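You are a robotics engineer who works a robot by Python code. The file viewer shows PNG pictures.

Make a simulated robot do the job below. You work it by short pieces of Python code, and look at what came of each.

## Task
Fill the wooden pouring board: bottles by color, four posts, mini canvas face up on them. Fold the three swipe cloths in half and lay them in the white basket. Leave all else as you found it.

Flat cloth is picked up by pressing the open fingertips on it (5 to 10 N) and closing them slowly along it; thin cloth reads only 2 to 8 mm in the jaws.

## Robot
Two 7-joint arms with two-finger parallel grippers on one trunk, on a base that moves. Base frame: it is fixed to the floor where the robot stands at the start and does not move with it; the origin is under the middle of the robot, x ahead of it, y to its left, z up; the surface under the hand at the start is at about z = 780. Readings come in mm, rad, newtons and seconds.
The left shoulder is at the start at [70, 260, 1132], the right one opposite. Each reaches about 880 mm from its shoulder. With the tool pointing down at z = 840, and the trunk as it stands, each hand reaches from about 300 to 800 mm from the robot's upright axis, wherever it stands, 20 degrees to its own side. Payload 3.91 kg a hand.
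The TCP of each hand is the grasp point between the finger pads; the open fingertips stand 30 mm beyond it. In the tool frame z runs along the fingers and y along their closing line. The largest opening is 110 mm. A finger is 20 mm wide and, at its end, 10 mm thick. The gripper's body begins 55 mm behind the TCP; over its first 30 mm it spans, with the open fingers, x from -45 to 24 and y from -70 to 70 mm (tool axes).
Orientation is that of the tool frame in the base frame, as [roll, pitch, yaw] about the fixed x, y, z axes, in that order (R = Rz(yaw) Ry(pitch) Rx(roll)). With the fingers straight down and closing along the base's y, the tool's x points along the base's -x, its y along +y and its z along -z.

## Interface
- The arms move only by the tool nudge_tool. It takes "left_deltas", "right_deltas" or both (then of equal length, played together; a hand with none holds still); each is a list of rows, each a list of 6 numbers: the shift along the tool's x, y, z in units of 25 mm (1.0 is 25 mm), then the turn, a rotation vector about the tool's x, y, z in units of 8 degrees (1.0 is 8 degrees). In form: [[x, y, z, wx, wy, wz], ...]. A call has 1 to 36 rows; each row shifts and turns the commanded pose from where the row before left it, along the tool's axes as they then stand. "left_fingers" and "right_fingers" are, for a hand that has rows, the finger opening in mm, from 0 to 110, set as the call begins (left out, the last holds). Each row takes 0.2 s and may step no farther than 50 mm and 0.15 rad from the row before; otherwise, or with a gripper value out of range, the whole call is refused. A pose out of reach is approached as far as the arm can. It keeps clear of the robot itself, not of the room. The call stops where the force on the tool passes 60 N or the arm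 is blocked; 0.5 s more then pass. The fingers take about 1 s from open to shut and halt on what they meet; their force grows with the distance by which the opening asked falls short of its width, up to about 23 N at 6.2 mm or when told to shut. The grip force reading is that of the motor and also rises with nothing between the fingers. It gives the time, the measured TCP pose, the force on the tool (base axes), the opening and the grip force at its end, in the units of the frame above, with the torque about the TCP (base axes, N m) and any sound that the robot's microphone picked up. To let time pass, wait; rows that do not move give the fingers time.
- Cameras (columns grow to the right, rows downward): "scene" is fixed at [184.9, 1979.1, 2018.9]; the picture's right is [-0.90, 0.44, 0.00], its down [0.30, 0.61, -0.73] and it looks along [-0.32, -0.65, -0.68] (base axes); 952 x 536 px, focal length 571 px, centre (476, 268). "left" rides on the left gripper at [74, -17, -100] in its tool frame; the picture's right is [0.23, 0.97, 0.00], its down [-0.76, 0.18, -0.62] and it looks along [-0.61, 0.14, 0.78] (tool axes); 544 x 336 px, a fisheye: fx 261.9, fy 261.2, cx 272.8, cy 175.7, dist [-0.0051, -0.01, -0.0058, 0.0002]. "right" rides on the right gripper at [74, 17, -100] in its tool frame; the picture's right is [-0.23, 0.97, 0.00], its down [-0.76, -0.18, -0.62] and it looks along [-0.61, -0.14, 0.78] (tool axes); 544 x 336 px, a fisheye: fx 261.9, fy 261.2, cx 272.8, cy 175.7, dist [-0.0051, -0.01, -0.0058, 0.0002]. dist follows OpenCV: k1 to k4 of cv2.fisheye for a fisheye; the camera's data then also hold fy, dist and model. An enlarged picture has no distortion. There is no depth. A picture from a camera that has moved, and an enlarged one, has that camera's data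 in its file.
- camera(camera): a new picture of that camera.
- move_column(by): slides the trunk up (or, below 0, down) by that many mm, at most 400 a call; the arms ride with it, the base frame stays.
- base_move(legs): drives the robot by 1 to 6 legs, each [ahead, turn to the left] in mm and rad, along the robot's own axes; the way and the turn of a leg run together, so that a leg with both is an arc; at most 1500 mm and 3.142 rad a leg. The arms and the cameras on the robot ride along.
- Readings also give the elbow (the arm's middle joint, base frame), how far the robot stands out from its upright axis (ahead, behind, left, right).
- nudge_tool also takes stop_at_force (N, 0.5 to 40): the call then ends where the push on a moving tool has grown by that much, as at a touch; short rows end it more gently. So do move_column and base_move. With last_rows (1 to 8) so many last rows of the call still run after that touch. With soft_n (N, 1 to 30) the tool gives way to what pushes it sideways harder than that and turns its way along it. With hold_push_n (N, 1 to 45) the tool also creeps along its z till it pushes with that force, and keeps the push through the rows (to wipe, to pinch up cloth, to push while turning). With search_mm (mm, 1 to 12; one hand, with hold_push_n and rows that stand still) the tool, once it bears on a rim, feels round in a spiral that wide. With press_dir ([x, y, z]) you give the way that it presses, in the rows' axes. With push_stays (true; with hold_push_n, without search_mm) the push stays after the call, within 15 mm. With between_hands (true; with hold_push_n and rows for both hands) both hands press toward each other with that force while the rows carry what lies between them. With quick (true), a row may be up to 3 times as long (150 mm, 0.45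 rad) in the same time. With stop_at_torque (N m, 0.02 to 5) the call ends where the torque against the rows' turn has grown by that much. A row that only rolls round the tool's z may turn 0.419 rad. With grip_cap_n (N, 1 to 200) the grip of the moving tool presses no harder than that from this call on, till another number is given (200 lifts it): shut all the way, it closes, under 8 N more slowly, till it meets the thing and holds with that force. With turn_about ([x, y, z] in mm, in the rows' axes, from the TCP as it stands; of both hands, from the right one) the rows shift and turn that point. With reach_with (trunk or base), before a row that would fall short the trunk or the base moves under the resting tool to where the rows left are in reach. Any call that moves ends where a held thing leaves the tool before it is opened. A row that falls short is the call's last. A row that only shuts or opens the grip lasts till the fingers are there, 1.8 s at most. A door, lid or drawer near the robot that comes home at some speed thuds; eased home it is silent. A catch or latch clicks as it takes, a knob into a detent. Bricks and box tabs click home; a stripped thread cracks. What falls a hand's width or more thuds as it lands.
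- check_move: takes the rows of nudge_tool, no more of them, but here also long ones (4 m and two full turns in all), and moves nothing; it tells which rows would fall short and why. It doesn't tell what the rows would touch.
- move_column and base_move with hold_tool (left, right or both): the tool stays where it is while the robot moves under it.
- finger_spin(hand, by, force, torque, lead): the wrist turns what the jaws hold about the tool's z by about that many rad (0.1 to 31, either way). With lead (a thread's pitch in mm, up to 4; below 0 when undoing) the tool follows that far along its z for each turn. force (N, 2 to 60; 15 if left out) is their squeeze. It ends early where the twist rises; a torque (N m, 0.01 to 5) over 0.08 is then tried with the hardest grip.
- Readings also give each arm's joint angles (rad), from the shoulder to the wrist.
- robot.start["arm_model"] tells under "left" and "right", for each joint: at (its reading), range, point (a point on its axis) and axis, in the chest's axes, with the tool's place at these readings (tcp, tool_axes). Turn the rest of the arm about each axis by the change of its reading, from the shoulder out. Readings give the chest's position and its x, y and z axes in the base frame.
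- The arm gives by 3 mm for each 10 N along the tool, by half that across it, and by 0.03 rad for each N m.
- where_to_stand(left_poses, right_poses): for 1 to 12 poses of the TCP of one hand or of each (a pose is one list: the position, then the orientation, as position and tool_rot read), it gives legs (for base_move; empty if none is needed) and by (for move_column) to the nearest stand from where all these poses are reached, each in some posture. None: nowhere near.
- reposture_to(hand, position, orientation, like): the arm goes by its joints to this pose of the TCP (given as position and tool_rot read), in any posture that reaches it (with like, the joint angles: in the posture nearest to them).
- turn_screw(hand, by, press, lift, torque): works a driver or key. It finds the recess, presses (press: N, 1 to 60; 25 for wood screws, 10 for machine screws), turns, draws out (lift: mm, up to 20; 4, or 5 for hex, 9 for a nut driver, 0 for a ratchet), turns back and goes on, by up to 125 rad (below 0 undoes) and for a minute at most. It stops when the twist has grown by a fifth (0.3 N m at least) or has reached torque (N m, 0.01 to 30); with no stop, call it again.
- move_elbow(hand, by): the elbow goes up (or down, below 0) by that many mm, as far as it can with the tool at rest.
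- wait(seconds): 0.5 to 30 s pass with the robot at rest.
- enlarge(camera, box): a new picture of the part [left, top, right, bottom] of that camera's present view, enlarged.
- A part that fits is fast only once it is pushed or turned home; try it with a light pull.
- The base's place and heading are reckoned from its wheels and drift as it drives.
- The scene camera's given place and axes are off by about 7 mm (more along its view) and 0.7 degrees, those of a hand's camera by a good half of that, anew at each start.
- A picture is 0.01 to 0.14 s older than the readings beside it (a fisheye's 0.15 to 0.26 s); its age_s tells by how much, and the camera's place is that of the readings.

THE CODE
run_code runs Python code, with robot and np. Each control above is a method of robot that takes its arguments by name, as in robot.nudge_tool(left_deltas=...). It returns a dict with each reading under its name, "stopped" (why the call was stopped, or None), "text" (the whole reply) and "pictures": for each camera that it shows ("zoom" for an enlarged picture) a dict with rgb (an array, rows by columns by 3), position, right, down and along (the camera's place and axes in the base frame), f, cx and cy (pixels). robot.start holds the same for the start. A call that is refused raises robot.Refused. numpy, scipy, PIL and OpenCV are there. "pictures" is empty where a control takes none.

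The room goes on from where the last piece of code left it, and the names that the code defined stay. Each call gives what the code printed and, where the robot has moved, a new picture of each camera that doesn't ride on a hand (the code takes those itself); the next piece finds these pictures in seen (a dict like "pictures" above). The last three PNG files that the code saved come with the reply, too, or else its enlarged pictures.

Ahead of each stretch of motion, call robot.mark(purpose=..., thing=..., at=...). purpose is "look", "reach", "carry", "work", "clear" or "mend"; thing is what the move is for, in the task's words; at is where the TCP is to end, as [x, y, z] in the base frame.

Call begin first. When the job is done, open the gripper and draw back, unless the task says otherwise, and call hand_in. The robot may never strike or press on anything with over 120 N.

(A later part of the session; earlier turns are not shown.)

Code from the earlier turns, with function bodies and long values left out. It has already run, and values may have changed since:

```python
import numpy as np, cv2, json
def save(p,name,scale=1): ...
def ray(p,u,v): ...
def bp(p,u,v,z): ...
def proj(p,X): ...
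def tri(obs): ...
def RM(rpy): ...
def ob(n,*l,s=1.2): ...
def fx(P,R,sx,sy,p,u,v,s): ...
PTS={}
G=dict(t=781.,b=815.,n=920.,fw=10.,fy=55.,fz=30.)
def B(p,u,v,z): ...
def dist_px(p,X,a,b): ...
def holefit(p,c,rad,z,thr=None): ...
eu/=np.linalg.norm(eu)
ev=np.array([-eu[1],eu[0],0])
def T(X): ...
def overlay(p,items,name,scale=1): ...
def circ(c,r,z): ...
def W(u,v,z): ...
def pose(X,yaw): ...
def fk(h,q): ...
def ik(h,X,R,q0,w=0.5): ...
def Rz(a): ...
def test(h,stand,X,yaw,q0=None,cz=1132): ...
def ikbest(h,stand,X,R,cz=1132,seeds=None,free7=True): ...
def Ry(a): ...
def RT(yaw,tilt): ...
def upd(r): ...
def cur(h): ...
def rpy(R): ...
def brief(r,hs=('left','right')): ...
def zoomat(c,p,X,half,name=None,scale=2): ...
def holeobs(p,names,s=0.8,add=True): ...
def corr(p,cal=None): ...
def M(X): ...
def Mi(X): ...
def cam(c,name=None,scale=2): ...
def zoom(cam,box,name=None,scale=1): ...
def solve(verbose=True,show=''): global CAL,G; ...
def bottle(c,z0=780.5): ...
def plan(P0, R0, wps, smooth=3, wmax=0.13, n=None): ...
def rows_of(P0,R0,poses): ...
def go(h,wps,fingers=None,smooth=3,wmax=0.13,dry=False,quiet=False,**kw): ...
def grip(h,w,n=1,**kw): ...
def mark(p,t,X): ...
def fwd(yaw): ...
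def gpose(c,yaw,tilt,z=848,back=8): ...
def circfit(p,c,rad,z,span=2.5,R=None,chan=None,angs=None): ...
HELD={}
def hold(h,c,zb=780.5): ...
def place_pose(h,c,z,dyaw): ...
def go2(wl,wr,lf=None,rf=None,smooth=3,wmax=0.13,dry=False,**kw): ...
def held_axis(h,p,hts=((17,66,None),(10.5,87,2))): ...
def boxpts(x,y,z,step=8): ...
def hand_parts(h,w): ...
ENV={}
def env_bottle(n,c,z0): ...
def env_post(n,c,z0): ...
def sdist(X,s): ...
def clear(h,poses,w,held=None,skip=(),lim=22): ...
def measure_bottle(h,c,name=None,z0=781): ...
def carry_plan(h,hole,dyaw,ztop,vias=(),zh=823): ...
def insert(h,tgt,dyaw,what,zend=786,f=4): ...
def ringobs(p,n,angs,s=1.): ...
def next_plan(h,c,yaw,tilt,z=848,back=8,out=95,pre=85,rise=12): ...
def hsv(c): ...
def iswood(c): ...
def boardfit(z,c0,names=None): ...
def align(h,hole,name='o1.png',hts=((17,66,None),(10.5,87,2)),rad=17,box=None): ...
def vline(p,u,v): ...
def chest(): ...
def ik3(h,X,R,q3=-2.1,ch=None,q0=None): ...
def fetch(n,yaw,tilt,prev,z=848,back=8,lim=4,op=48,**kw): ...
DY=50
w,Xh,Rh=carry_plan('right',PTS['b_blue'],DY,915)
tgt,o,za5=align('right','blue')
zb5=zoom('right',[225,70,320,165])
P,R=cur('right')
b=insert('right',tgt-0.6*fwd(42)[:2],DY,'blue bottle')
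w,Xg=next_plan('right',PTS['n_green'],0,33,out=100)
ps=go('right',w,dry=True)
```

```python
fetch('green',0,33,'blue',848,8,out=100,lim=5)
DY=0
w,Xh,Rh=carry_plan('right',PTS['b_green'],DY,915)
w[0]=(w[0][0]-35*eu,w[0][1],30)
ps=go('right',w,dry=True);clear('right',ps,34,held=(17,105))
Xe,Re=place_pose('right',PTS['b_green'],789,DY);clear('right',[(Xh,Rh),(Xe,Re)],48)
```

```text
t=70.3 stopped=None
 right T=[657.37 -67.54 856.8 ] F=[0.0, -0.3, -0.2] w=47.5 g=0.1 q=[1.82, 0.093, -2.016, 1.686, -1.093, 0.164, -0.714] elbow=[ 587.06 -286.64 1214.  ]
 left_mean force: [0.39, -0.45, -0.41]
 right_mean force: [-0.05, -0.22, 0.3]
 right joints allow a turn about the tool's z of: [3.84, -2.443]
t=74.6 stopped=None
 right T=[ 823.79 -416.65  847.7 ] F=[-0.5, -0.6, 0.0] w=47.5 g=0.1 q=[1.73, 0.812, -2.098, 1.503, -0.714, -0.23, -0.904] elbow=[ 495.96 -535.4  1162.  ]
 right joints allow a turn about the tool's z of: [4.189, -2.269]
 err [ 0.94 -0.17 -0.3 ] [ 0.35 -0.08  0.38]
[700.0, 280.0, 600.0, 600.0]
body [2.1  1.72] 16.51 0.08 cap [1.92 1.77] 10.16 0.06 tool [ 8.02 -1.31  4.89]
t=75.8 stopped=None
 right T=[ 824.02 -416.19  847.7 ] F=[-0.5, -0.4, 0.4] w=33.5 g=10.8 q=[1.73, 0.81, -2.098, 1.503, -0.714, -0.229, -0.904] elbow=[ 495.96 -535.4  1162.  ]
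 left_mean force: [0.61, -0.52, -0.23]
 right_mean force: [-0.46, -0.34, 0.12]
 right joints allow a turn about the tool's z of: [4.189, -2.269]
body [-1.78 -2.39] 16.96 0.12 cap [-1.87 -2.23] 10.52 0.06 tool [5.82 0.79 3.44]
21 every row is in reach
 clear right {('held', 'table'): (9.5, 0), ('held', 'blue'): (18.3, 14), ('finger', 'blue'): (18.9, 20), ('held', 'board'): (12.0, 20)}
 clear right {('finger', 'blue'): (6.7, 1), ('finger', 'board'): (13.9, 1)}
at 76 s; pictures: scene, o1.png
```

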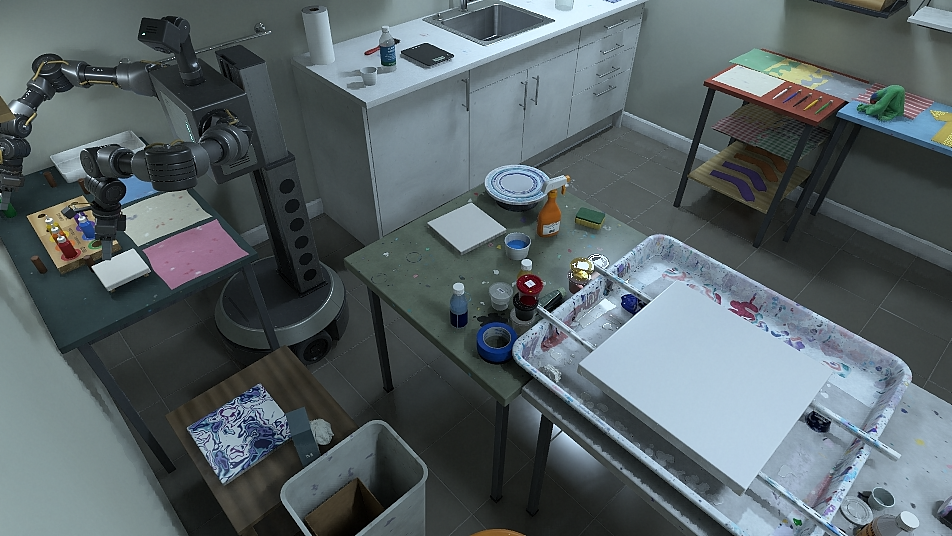

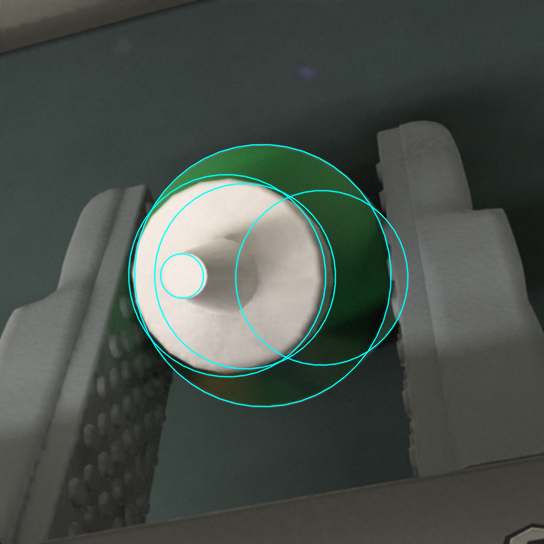

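```python
import time
mark('carry','green bottle',Xh);go('right',w);time.sleep(0.4)
tgt,o,za6=align('right','green')
```

```text
t=80.4 stopped=None
 right T=[647.94  -7.08 888.8 ] F=[-0.2, -0.4, -0.8] w=33.5 g=10.7 q=[1.946, -0.18, -2.063, 1.923, -1.201, -0.347, 0.517] elbow=[ 563.2  -184.69 1254.  ]
 right joints allow a turn about the tool's z of: [2.443, -3.142]
 err [ 1.11  0.63 -0.9 ] [-0. -0.  0.]
  boardfit [ 0.85 -0.01 -1.56 -0.06] inliers {'green': 5, 'blue': 31, 'purple': 27, 'yellow': 38, 'orange': 41, 'red': 30} of 235
  circle 66 [0.06 0.05] 16.9 0.16
  circle 87 [0.03 0.07] 10.53 0.06
bottom-hole [ 0.06  0.91 11.51] up [-0. -0.  1.]
at 80 s; pictures: scene, o1.png
```

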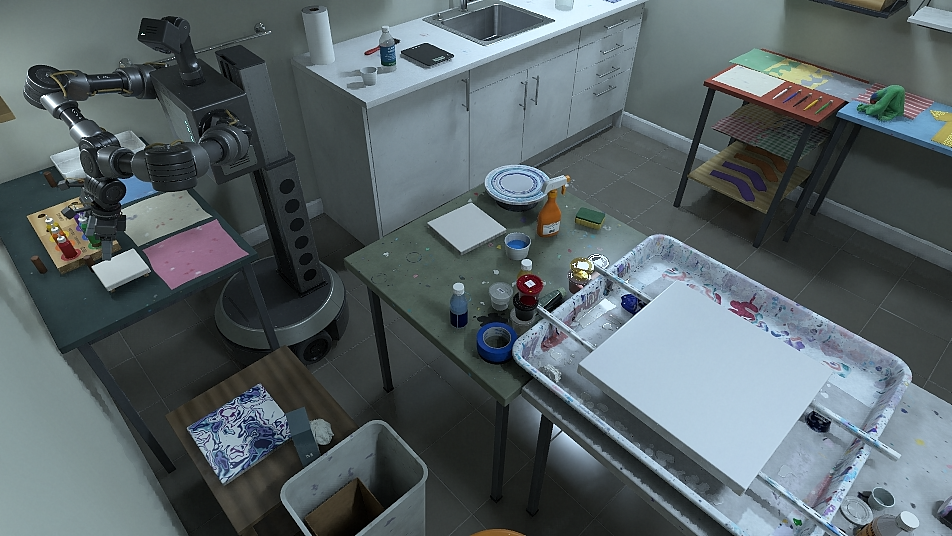

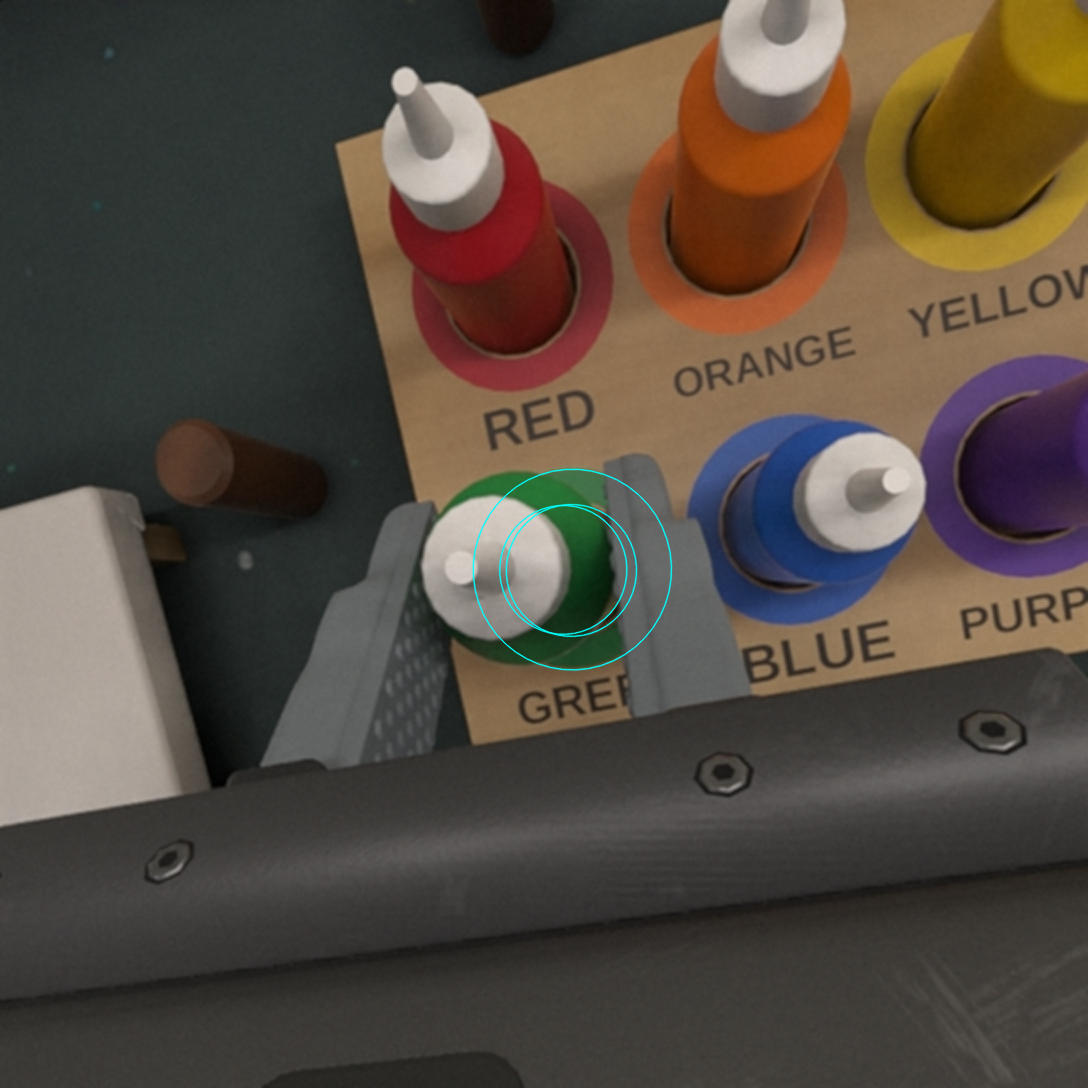

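```python
b=insert('right',tgt,DY,'green bottle')
assert b[2]<793
env_bottle('green',PTS['b_green'],790)
print('pB',B(za6,96,232,G['p'])-PTS['p_B'])
for n,opts in (('B',((0,5),(0,15),(-10,15),(10,10),(-20,15))),('A',((0,20),(0,23),(10,20),(-10,20)))):
    for yaw,tilt in opts:
        X,R=gpose(PTS['p_'+n],yaw,tilt,846,14*np.sin(np.radians(tilt)));print(n,yaw,tilt,ik3('right',X,R)[:2],end='');clear('right',[(X,R)],40,skip=(n,),lim=25)
for n in ('h1','h3'):
    for yaw,tilt in ((0,15),(30,15),(60,15),(0,22),(30,22),(60,22)):
        X,R=gpose(PTS['b_'+n],yaw,tilt,855,14*np.sin(np.radians(tilt)));print(n,yaw,tilt,ik3('right',X,R)[:3],end='');clear('right',[(X,R)],40,lim=25)
```

```text
t=82.6 stopped=stopped in row 8 (right hand): the force on the tool changed by as much as was asked; the commanded pose now lies on the row's line, as far along as the tool got
 right T=[647.57  -7.29 857.6 ] F=[0.3, 0.0, 0.5] w=33.5 g=10.8 q=[1.876, -0.195, -2.107, 1.894, -1.187, -0.408, 0.511] elbow=[ 569.88 -179.26 1227.  ]
 right joints allow a turn about the tool's z of: [2.443, -2.793]
 stopped in row 8 (right hand): the force on the tool changed by as much as was asked; the commanded pose now lies on the row's line, as far along as the tool got
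 err [-0.07  0.65  4.9 ] [ 0. -0.  0.]
bottom [633.11 165.47 790.9 ]
pB [-0.21 -2.36  0.01]
B 0 5 (array([ 1.76, -0.37, -2.1 ,  1.05, -1.11,  0.36, -0.1 ]), np.float64(0.0)) clear right {('finger', 'board'): (15.8, 0), ('finger', 'canvas'): (4.8, 0), ('body', 'red'): (20.6, 0), ('body', 'green'): (14.4, 0)}
B 0 15 (array([ 1.8 , -0.35, -2.1 ,  1.25, -1.07,  0.13,  0.06]), np.float64(0.0)) clear right {('finger', 'board'): (15.6, 0), ('finger', 'canvas'): (4.8, 0), ('body', 'green'): (14.3, 0)}
B -10 15 (array([ 1.79, -0.38, -2.1 ,  1.19, -1.12,  0.15,  0.21]), np.float64(0.0)) clear right {('finger', 'board'): (15.8, 0), ('finger', 'canvas'): (3.7, 0), ('body', 'green'): (20.9, 0)}
B 10 10 (array([ 1.79, -0.33, -2.1 ,  1.19, -1.04,  0.24, -0.17]), np.float64(0.0)) clear right {('finger', 'board'): (14.9, 0), ('finger', 'canvas'): (3.9, 0), ('body', 'red'): (20.2, 0), ('body', 'green'): (5.6, 0)}
B -20 15 (array([ 1.78, -0.42, -2.1 ,  1.11, -1.18,  0.18,  0.34]), np.float64(0.0)) clear right {('finger', 'board'): (15.0, 0), ('finger', 'canvas'): (3.6, 0), ('body', 'green'): (25.0, 0)}
A 0 20 (array([ 1.71, -0.15, -2.1 ,  1.01, -1.04,  0.07, -0.33]), np.float64(0.0)) clear right {('body', 'orange'): (10.6, 0), ('body', 'red'): (11.5, 0), ('cam', 'backwall'): (-0.2, 0)}
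A 0 23 (array([ 1.72, -0.13, -2.1 ,  1.08, -1.02, -0.01, -0.28]), np.float64(0.0)) clear right {('body', 'orange'): (6.3, 0), ('body', 'red'): (7.0, 0), ('cam', 'backwall'): (8.1, 0)}
A 10 20 (array([ 1.72, -0.11, -2.1 ,  1.07, -0.98,  0.08, -0.48]), np.float64(0.0)) clear right {('finger', 'board'): (22.0, 0), ('body', 'orange'): (15.2, 0), ('body', 'red'): (8.0, 0), ('cam', 'backwall'): (-0.8, 0)}
A -10 20 (array([ 1.7 , -0.2 , -2.1 ,  0.93, -1.11,  0.08, -0.19]), np.float64(0.0)) clear right {('finger', 'board'): (22.0, 0), ('body', 'orange'): (1.6, 0), ('body', 'red'): (12.6, 0), ('cam', 'backwall'): (2.1, 0)}
h1 0 15 (array([ 1.87,  0.38, -2.1 ,  2.08, -1.1 , -0.21,  0.06]), np.float64(0.0), array([ 565.76, -396.82, 1223.75])) clear right {('finger', 'board'): (12.4, 0), ('finger', 'purple'): (7.1, 0), ('body', 'purple'): (18.1, 0)}
h1 30 15 (array([ 1.86,  0.49, -2.1 ,  2.08, -0.97, -0.18, -0.58]), np.float64(0.0), array([ 552.5 , -434.8 , 1216.82])) clear right {('finger', 'board'): (12.4, 0), ('finger', 'purple'): (12.5, 0)}
h1 60 15 (array([ 1.85,  0.56, -2.1 ,  2.02, -0.89, -0.04, -1.2 ]), np.float64(0.0), array([ 543.23, -456.4 , 1210.63])) clear right {('finger', 'board'): (12.4, 0)}
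h1 0 22 (array([ 1.85,  0.38, -2.1 ,  2.16, -1.13, -0.38,  0.15]), np.float64(0.0), array([ 568.11, -393.53, 1218.74])) clear right {('finger', 'board'): (12.4, 0), ('finger', 'purple'): (7.3, 0), ('body', 'purple'): (21.6, 0)}
h1 30 22 (array([ 1.84,  0.55, -2.1 ,  2.16, -0.92, -0.34, -0.59]), np.float64(0.0), array([ 545.15, -454.17, 1207.52])) clear right {('finger', 'board'): (12.4, 0), ('finger', 'purple'): (11.3, 0)}
h1 60 22 (array([ 1.83,  0.64, -2.1 ,  2.07, -0.78, -0.11, -1.27]), np.float64(0.0), array([ 528.51, -485.61, 1198.53])) clear right {('finger', 'board'): (12.4, 0), ('finger', 'purple'): (24.2, 0)}
h3 0 15 (array([ 1.82,  0.33, -2.1 ,  1.64, -1.04, -0.05, -0.27]), np.float64(0.0), array([ 575.4 , -376.41, 1208.93])) clear right {('finger', 'yellow'): (6.7, 0), ('finger', 'board'): (12.4, 0), ('body', 'yellow'): (11.7, 0)}
h3 30 15 (array([ 1.82,  0.41, -2.1 ,  1.65, -0.93,  0.02, -0.85]), np.float64(0.0), array([ 567.35, -404.92, 1204.99])) clear right {('finger', 'yellow'): (7.6, 0), ('finger', 'board'): (12.4, 0), ('body', 'yellow'): (20.1, 0), ('body', 'purple'): (22.2, 0)}
h3 60 15 (array([ 1.81,  0.44, -2.1 ,  1.57, -0.88,  0.18, -1.44]), np.float64(0.0), array([ 564.6 , -415.19, 1199.61])) clear right {('finger', 'yellow'): (15.2, 0), ('finger', 'board'): (12.4, 0)}
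h3 0 22 (array([ 1.82,  0.35, -2.1 ,  1.75, -1.02, -0.22, -0.21]), np.float64(0.0), array([ 573.24, -385.42, 1207.12])) clear right {('finger', 'yellow'): (6.7, 0), ('finger', 'board'): (12.4, 0), ('body', 'yellow'): (12.4, 0), ('body', 'purple'): (17.7, 0)}
h3 30 22 (array([ 1.81,  0.48, -2.1 ,  1.75, -0.84, -0.12, -0.84]), np.float64(0.0), array([ 558.81, -429.12, 1199.91])) clear right {('finger', 'yellow'): (8.0, 0), ('finger', 'board'): (12.4, 0), ('body', 'purple'): (22.0, 0)}
h3 60 22 (array([ 1.79,  0.52, -2.1 ,  1.64, -0.75,  0.13, -1.45]), np.float64(0.0), array([ 553.17, -444.39, 1192.45])) clear right {('finger', 'yellow'): (13.9, 0), ('finger', 'board'): (12.4, 0)}
at 83 s; pictures: scene
```

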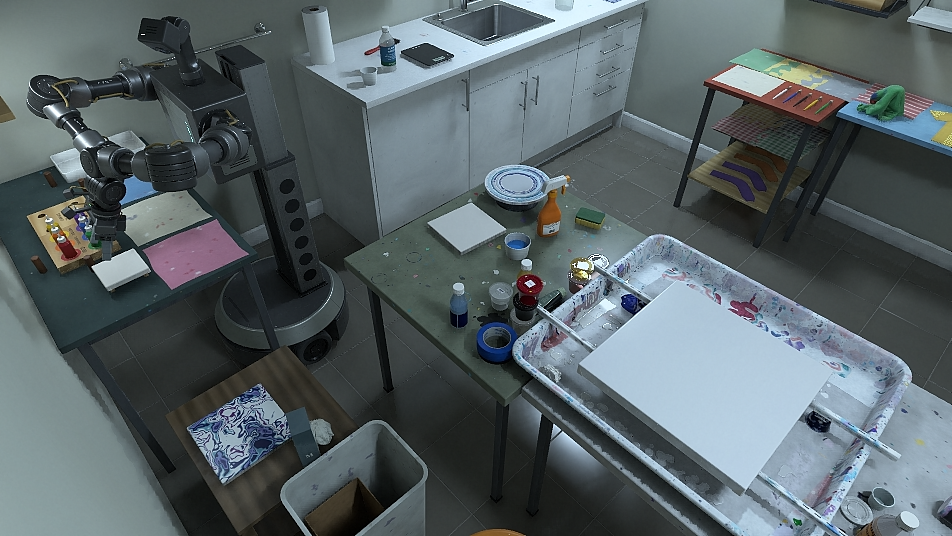

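```python
PTS['p_B']=PTS['p_B']+[0,-1,0]
w,Xg=next_plan('right',PTS['p_B'],-3,15,847,3.5,out=85,pre=85,rise=5)
ps=go('right',w,dry=True);clear('right',ps[:7],46);clear('right',ps[4:],38)
```

```text
13 every row is in reach
 clear right {('finger', 'blue'): (8.3, 0), ('finger', 'green'): (4.7, 0)}
 clear right {('finger', 'green'): (10.0, 0), ('finger', 'B'): (7.0, 8), ('finger', 'canvas'): (6.4, 7), ('body', 'green'): (15.7, 8), ('finger', 'board'): (16.2, 8)}
at 83 s; pictures: scene
```

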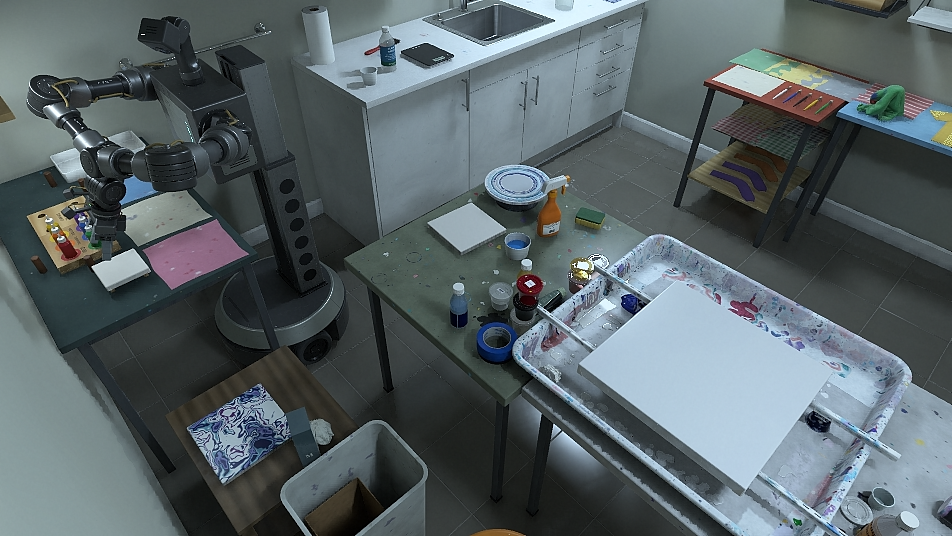

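```python
def measure_post(h,c,name=None,z0=780.5,box=None):
    z=zoom(h,box or ([210,85,330,205] if h=='left' else [205,85,325,205]))
    x,e=circfit(z,c,11,z0+58,span=3);x,e=circfit(z,x,11,z0+58,span=1.2);x2,e2=circfit(z,x,9,z0+60,span=1.0)
    P,R=cur(h);print('post rim',x[:2]-c[:2],round(x[2],2),e,'top',x2[:2]-c[:2],round(x2[2],2),e2,'tool',R.T@(M([x[0],x[1],840])-P))
    if name: overlay(z,[circ(x,11,z0+58),circ(x,9,z0+60),circ(x,11,z0+2)],name,2)
    return x[:2]
mark('clear','green bottle',w[0][0]);grip('right',46)
w,Xg=next_plan('right',PTS['p_B'],-3,15,847,3.5,out=85,pre=85,rise=5);Rg=w[-1][1]
mark('reach','post',Xg);go('right',w[:3]+[(Xg-45*Rg[:,2],Rg,25)]);time.sleep(.4)
c=measure_post('right',PTS['p_B'],'o1.png',box=[200,50,330,180])
```

```text
t=83.2 stopped=None
 right T=[646.85  -8.03 857.5 ] F=[-0.2, -0.4, -0.1] w=46.4 g=0.1 q=[1.876, -0.195, -2.107, 1.899, -1.189, -0.41, 0.515] elbow=[ 569.88 -179.26 1228.  ]
 left_mean force: [0.26, -0.66, -0.29]
 right_mean force: [-0.06, -0.23, 0.45]
 right joints allow a turn about the tool's z of: [2.443, -2.793]
t=85.6 stopped=None
 right T=[684.62  80.43 890.1 ] F=[-0.2, -0.4, 0.2] w=46.4 g=0.1 q=[1.869, -0.332, -2.002, 1.29, -1.171, 0.154, 0.127] elbow=[ 553.29 -130.12 1223.  ]
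 right joints allow a turn about the tool's z of: [2.967, -1.047]
 err [ 0.99  0.66 -0.37] [-0.28 -0.19 -0.34]
post rim [1.77 2.72] 10.88 0.06 top [1.84 2.8 ] 8.9 0.02 tool [ 2.84 -1.94 52.66]
at 86 s; pictures: scene, o1.png
```

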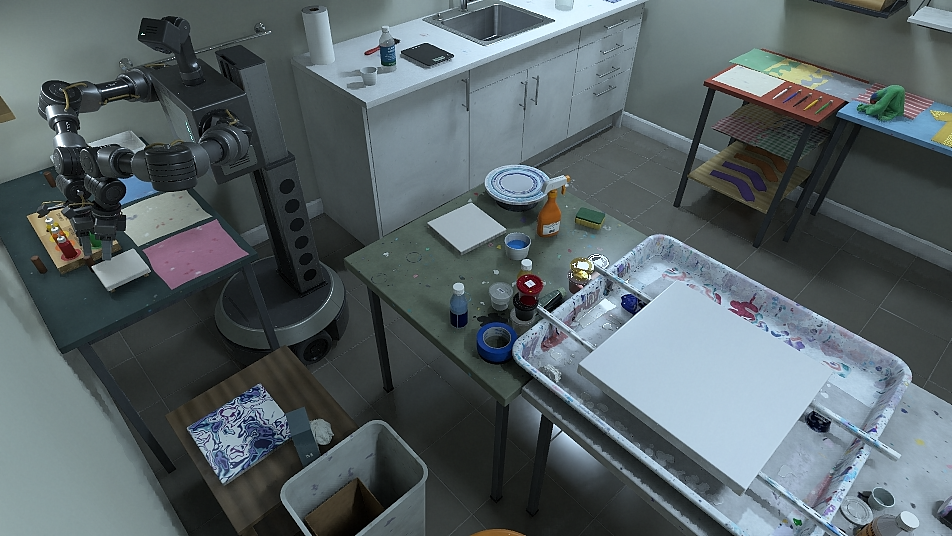

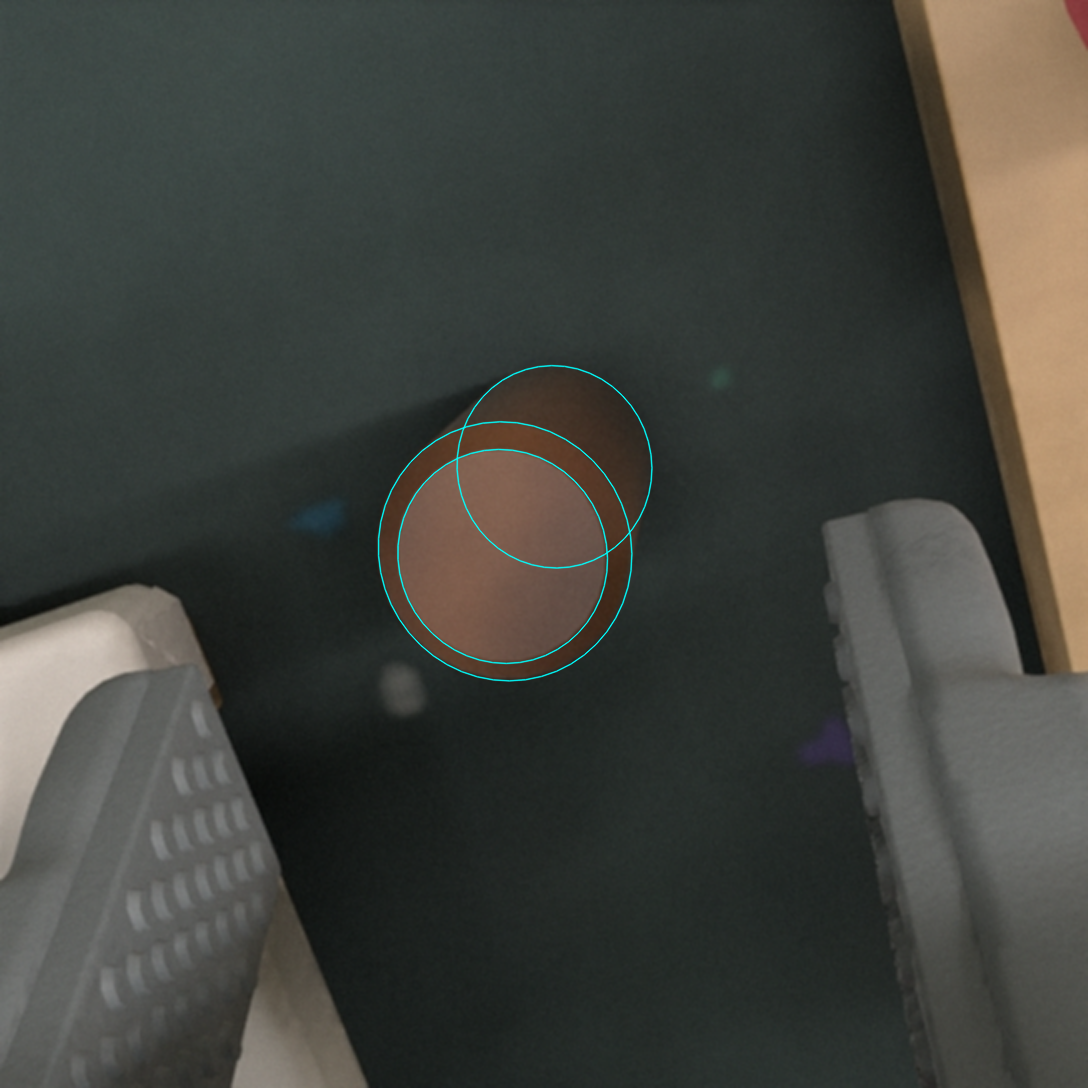

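```python
def take_post(n,c,yaw,tilt,z,back,op=36):
    Xg,Rg=gpose(c,yaw,tilt,z,back);Xg=Xg-0.7*Rg[:,1]
    mark('reach','post',Xg);go('right',[(Xg,Rg,13)],fingers=op)
    grip('right',0,grip_cap_n=14);time.sleep(.3)
    c=measure_post('right',c,'o1.png');hold('right',c,780.5);ENV.pop(n);return c
c=take_post('B',c,-3,15,846,3.5)
DY=43
w,Xh,Rh=carry_plan('right',PTS['b_h1'],DY,917,zh=821)
ps=go('right',w,dry=True);clear('right',ps,22,held=(11,60))
Xe,Re=place_pose('right',PTS['b_h1'],789,DY);clear('right',[(Xh,Rh),(Xe,Re)],36)
```

```text
t=87.1 stopped=None
 right T=[697.78  81.9  845.6 ] F=[0.0, -0.3, -0.1] w=36.4 g=0.0 q=[1.787, -0.36, -2.089, 1.201, -1.098, 0.143, 0.08] elbow=[ 555.68 -121.44 1191.  ]
 right joints allow a turn about the tool's z of: [3.142, -3.142]
 err [ 0.06 -0.12 -0.4 ] [-0.2   0.47  0.23]
t=88.3 stopped=None
 right T=[697.27  81.93 845.6 ] F=[0.0, -0.3, 0.0] w=21.1 g=12.1 q=[1.787, -0.354, -2.087, 1.21, -1.094, 0.136, 0.084] elbow=[ 556.38 -122.67 1192.  ]
 left_mean force: [0.19, 0.02, -0.13]
 right_mean force: [-0.16, -0.48, 0.05]
 right joints allow a turn about the tool's z of: [3.142, -3.142]
post rim [0.21 0.13] 10.45 0.28 top [-0.45 -0.61] 8.97 0.04 tool [2.61 0.54 6.47]
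18 every row is in reach
 clear right {('finger', 'canvas'): (11.7, 0), ('body', 'green'): (19.0, 0), ('held', 'table'): (8.9, 0), ('held', 'blue'): (20.9, 9), ('held', 'purple'): (20.8, 10), ('finger', 'purple'): (20.1, 17), ('held', 'board'): (10.0, 17)}
 clear right {('finger', 'purple'): (17.5, 1), ('finger', 'board'): (11.5, 1)}
at 88 s; pictures: scene, o1.png
```

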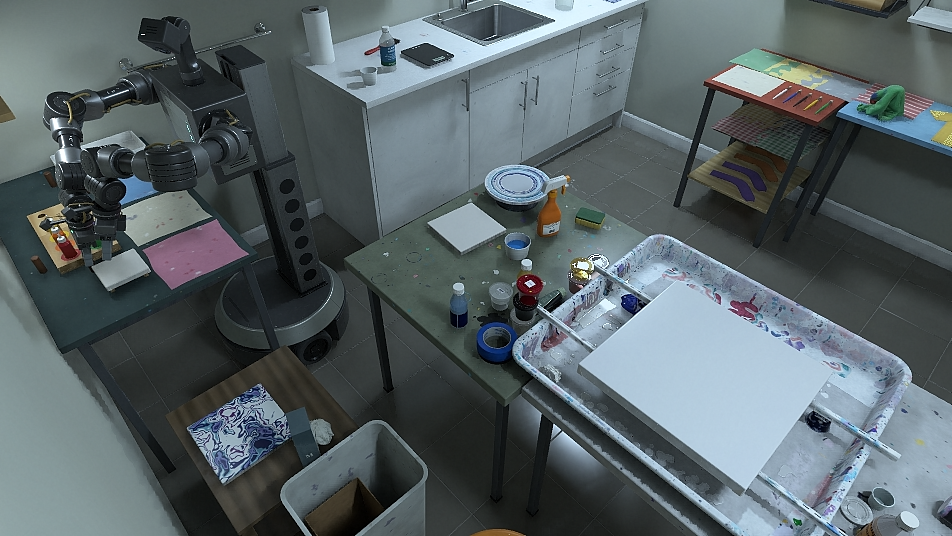

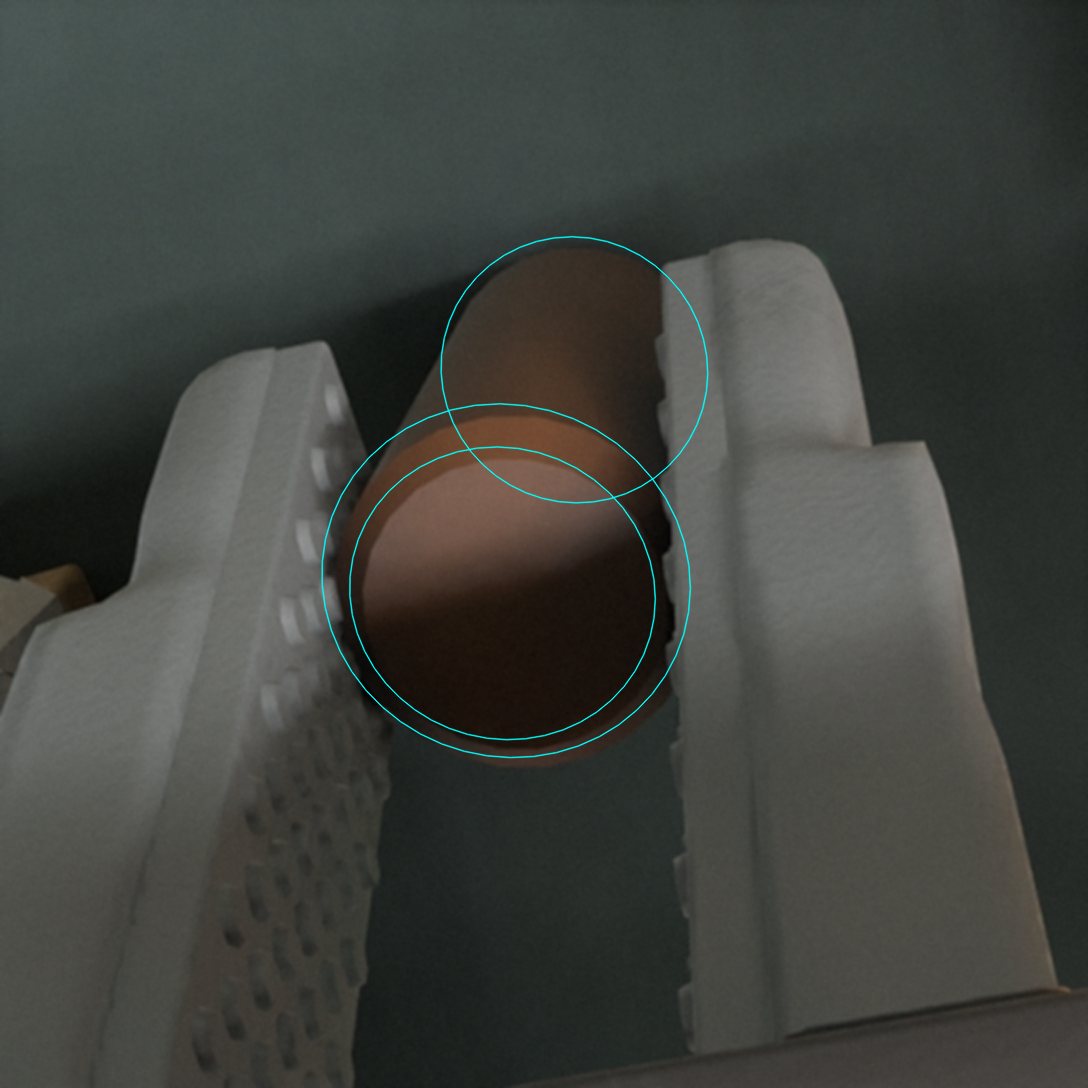

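```python
def measure_post(h,c,name=None,z0=780.5,box=None):
    z=zoom(h,box or ([210,85,330,205] if h=='left' else [205,85,325,205]));best=None
    for dx in (-2,0,2):
      for dy in (-2,0,2):
        x,e=circfit(z,np.array(c[:2])+[dx,dy],9,z0+60,span=1.6);x,e=circfit(z,x,9,z0+60,span=.8);sc_=e+abs(x[2]-9)*.5
        if best is None or sc_<best[0]: best=(sc_,x,e)
    _,x,e=best;P,R=cur(h);print('post top',x[:2]-c[:2],round(x[2],2),e,'tool',R.T@(M([x[0],x[1],840])-P))
    if name: overlay(z,[circ(x,11,z0+58),circ(x,9,z0+60),circ(x,11,z0+2)],name,1)
    return x[:2]
c=measure_post('right',c);hold('right',c,780.5)
w,Xh,Rh=carry_plan('right',PTS['b_h1'],DY,917,zh=821)
mark('carry','post',Xh);go('right',w);time.sleep(.4)
def align_post(h,hole):
    tgt,o,z=align(h,hole,hts=((9,60,None),),rad=11,box=[100,10,440,270])
    zz=zoom(h,[225,80,320,175]);P,R=cur(h);b=Mi(P+R@HELD[h]['off'])
    overlay(zz,[circ(np.r_[tgt,0],12,G['b']),circ(b,11,b[2]+2)],'o2.png',2);return tgt
tgt=align_post('right','h1')
```

```text
post top [-0.66 -0.76] 8.97 0.03 tool [1.82 1.14 6.27]
t=92.3 stopped=None
 right T=[ 642.71 -192.72  886.2 ] F=[-0.4, -0.3, 0.0] w=20.9 g=12.4 q=[1.934, 0.524, -2.084, 2.087, -0.958, -0.068, -0.754] elbow=[ 540.49 -444.96 1239.  ]
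 right joints allow a turn about the tool's z of: [3.665, -2.269]
 err [-0.31 -0.14  0.1 ] [ 0.06  0.09 -0.29]
  boardfit [ 0.67  1.42 -1.22 -0.12] inliers {'green': 8, 'blue': 24, 'purple': 34, 'yellow': 34, 'orange': 26, 'h1': 16, 'h2': 22, 'h3': 39, 'h4': 31} of 301
  circle 60 [-0.7  -0.56] 9.55 0.27
bottom-hole [-1.03 -1.57 10.36] up [ 0. -0.  1.]
at 92 s; pictures: scene, o1.png, o2.png
```

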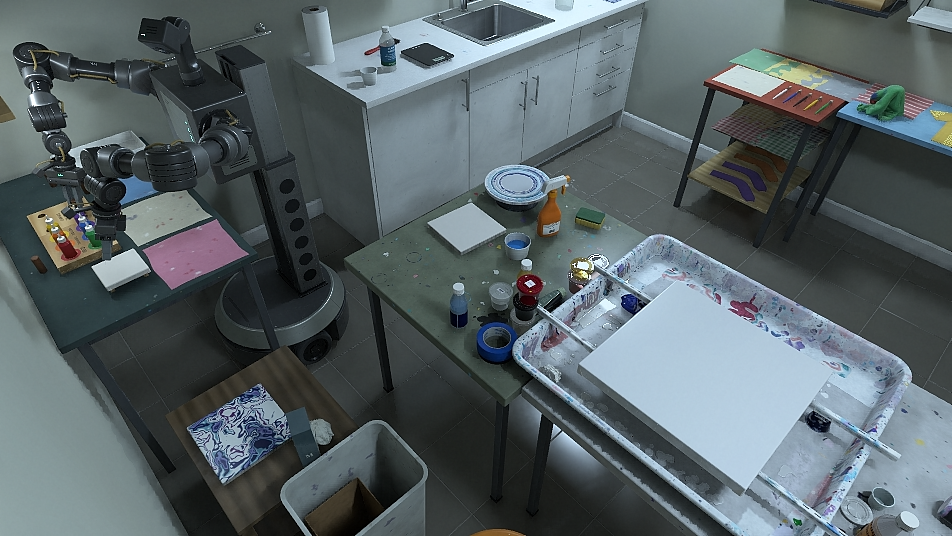

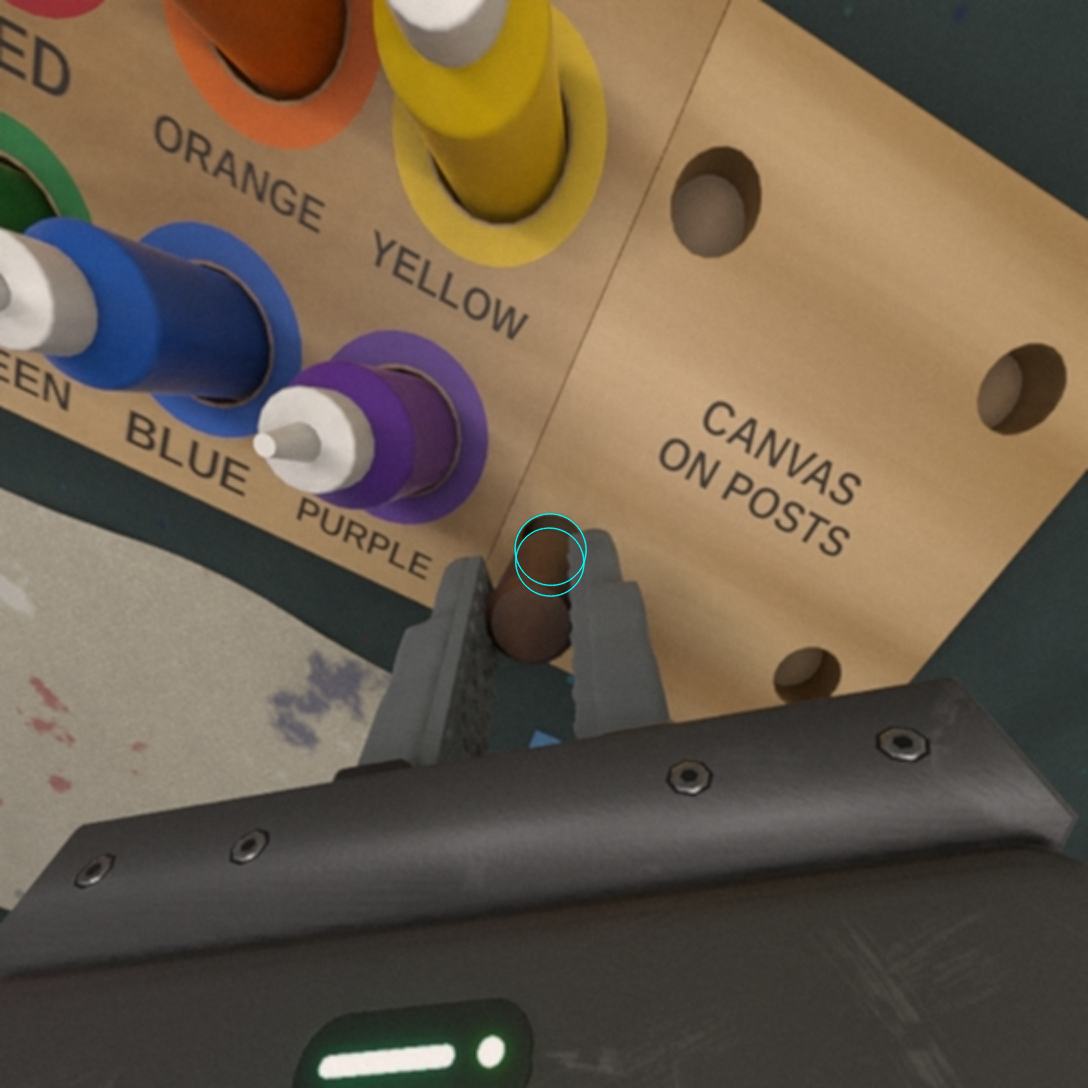

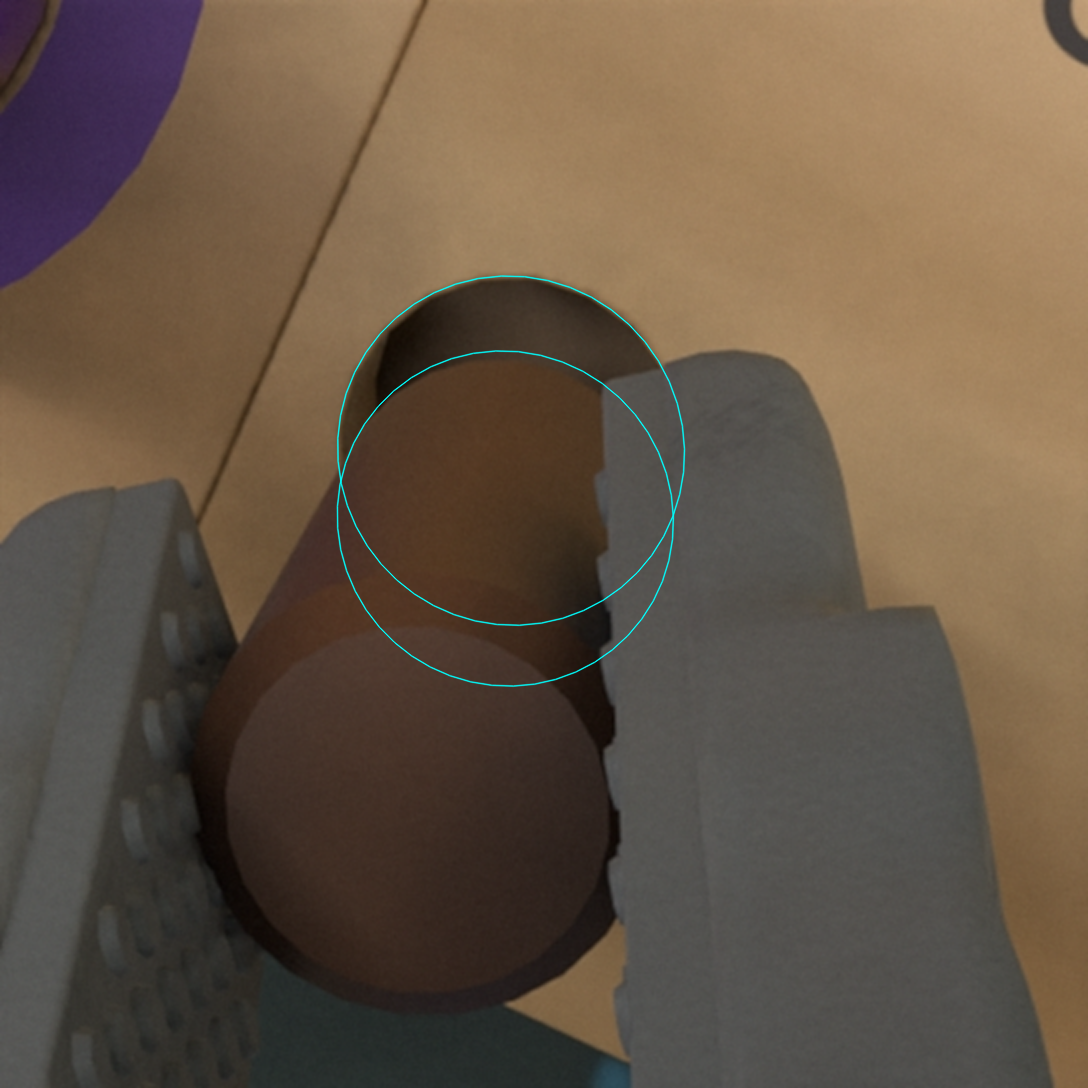

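```python
b=insert('right',tgt,DY,'post')
assert b[2]<794
env_post('P1',PTS['b_h1'],790)
P,R=cur('right')
Xg,Rg=gpose(PTS['p_A'],3,23,850,4)
w=[(P-110*R[:,2]+[0,0,5],R,25),(Xg-125*Rg[:,2],Rg,42),(Xg-50*Rg[:,2],Rg,25)]
ps=go('right',w,dry=True);clear('right',ps,36);clear('right',[(Xg-50*Rg[:,2],Rg),(Xg,Rg)],36)
```

```text
t=94.6 stopped=stopped in row 8 (right hand): the force on the tool changed by as much as was asked; the commanded pose now lies on the row's line, as far along as the tool got
 right T=[ 644.51 -191.45  855.5 ] F=[0.1, -0.5, 0.2] w=20.9 g=12.2 q=[1.861, 0.515, -2.098, 2.056, -0.934, -0.127, -0.798] elbow=[ 549.53 -442.26 1215.  ]
 right joints allow a turn about the tool's z of: [3.84, -2.269]
 stopped in row 8 (right hand): the force on the tool changed by as much as was asked; the commanded pose now lies on the row's line, as far along as the tool got
 err [ 0.47 -0.06  4.4 ] [0.11 0.06 0.23]
bottom [674.95 -11.73 790.4 ]
16 every row is in reach
 clear right {('finger', 'board'): (20.5, 0), ('finger', 'purple'): (16.7, 0), ('finger', 'P1'): (5.9, 0)}
 clear right {('finger', 'A'): (6.4, 1), ('body', 'orange'): (11.1, 1), ('body', 'red'): (9.1, 1), ('cam', 'backwall'): (6.2, 1)}
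at 95 s; pictures: scene
```

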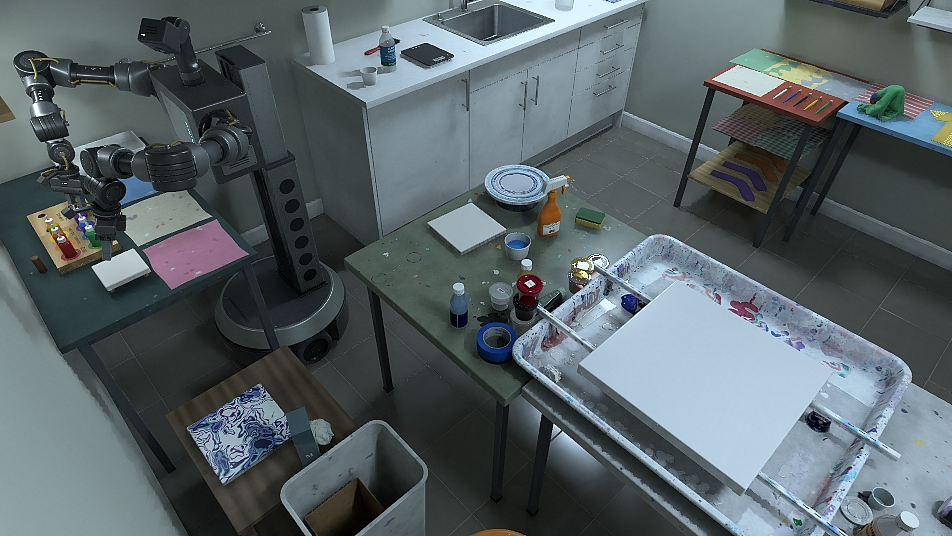

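```python
mark('clear','post',w[0][0]);grip('right',36)
mark('reach','post',Xg);go('right',w);time.sleep(.4)
c=measure_post('right',PTS['p_A'],'o1.png',box=[200,50,330,180])
R5=cam('right','R5.png')
zs=zoom('scene',[0,170,160,280],'zs.png')
```

```text
t=95.2 stopped=None
 right T=[ 644.51 -191.45  855.4 ] F=[0.0, -0.7, -0.1] w=35.8 g=0.1 q=[1.861, 0.515, -2.098, 2.056, -0.934, -0.129, -0.796] elbow=[ 549.53 -442.26 1215.  ]
 left_mean force: [0.17, -0.24, -0.4]
 right_mean force: [-0.07, -0.59, 0.32]
 right joints allow a turn about the tool's z of: [3.84, -2.269]
t=98.9 stopped=None
 right T=[796.56 -21.75 896.3 ] F=[-0.1, -0.4, -0.2] w=35.8 g=0.1 q=[1.838, -0.086, -2.066, 1.253, -1.052, 0.019, -0.239] elbow=[ 581.56 -219.8  1216.  ]
 right joints allow a turn about the tool's z of: [3.491, -2.967]
 err [-0.78  0.26  0.27] [-0.05 -0.11 -0.11]
post top [0.81 0.67] 8.94 0.02 tool [ 1.17 -0.21 61.7 ]
at 99 s; pictures: scene, o1.png, R5.png, zs.png
```

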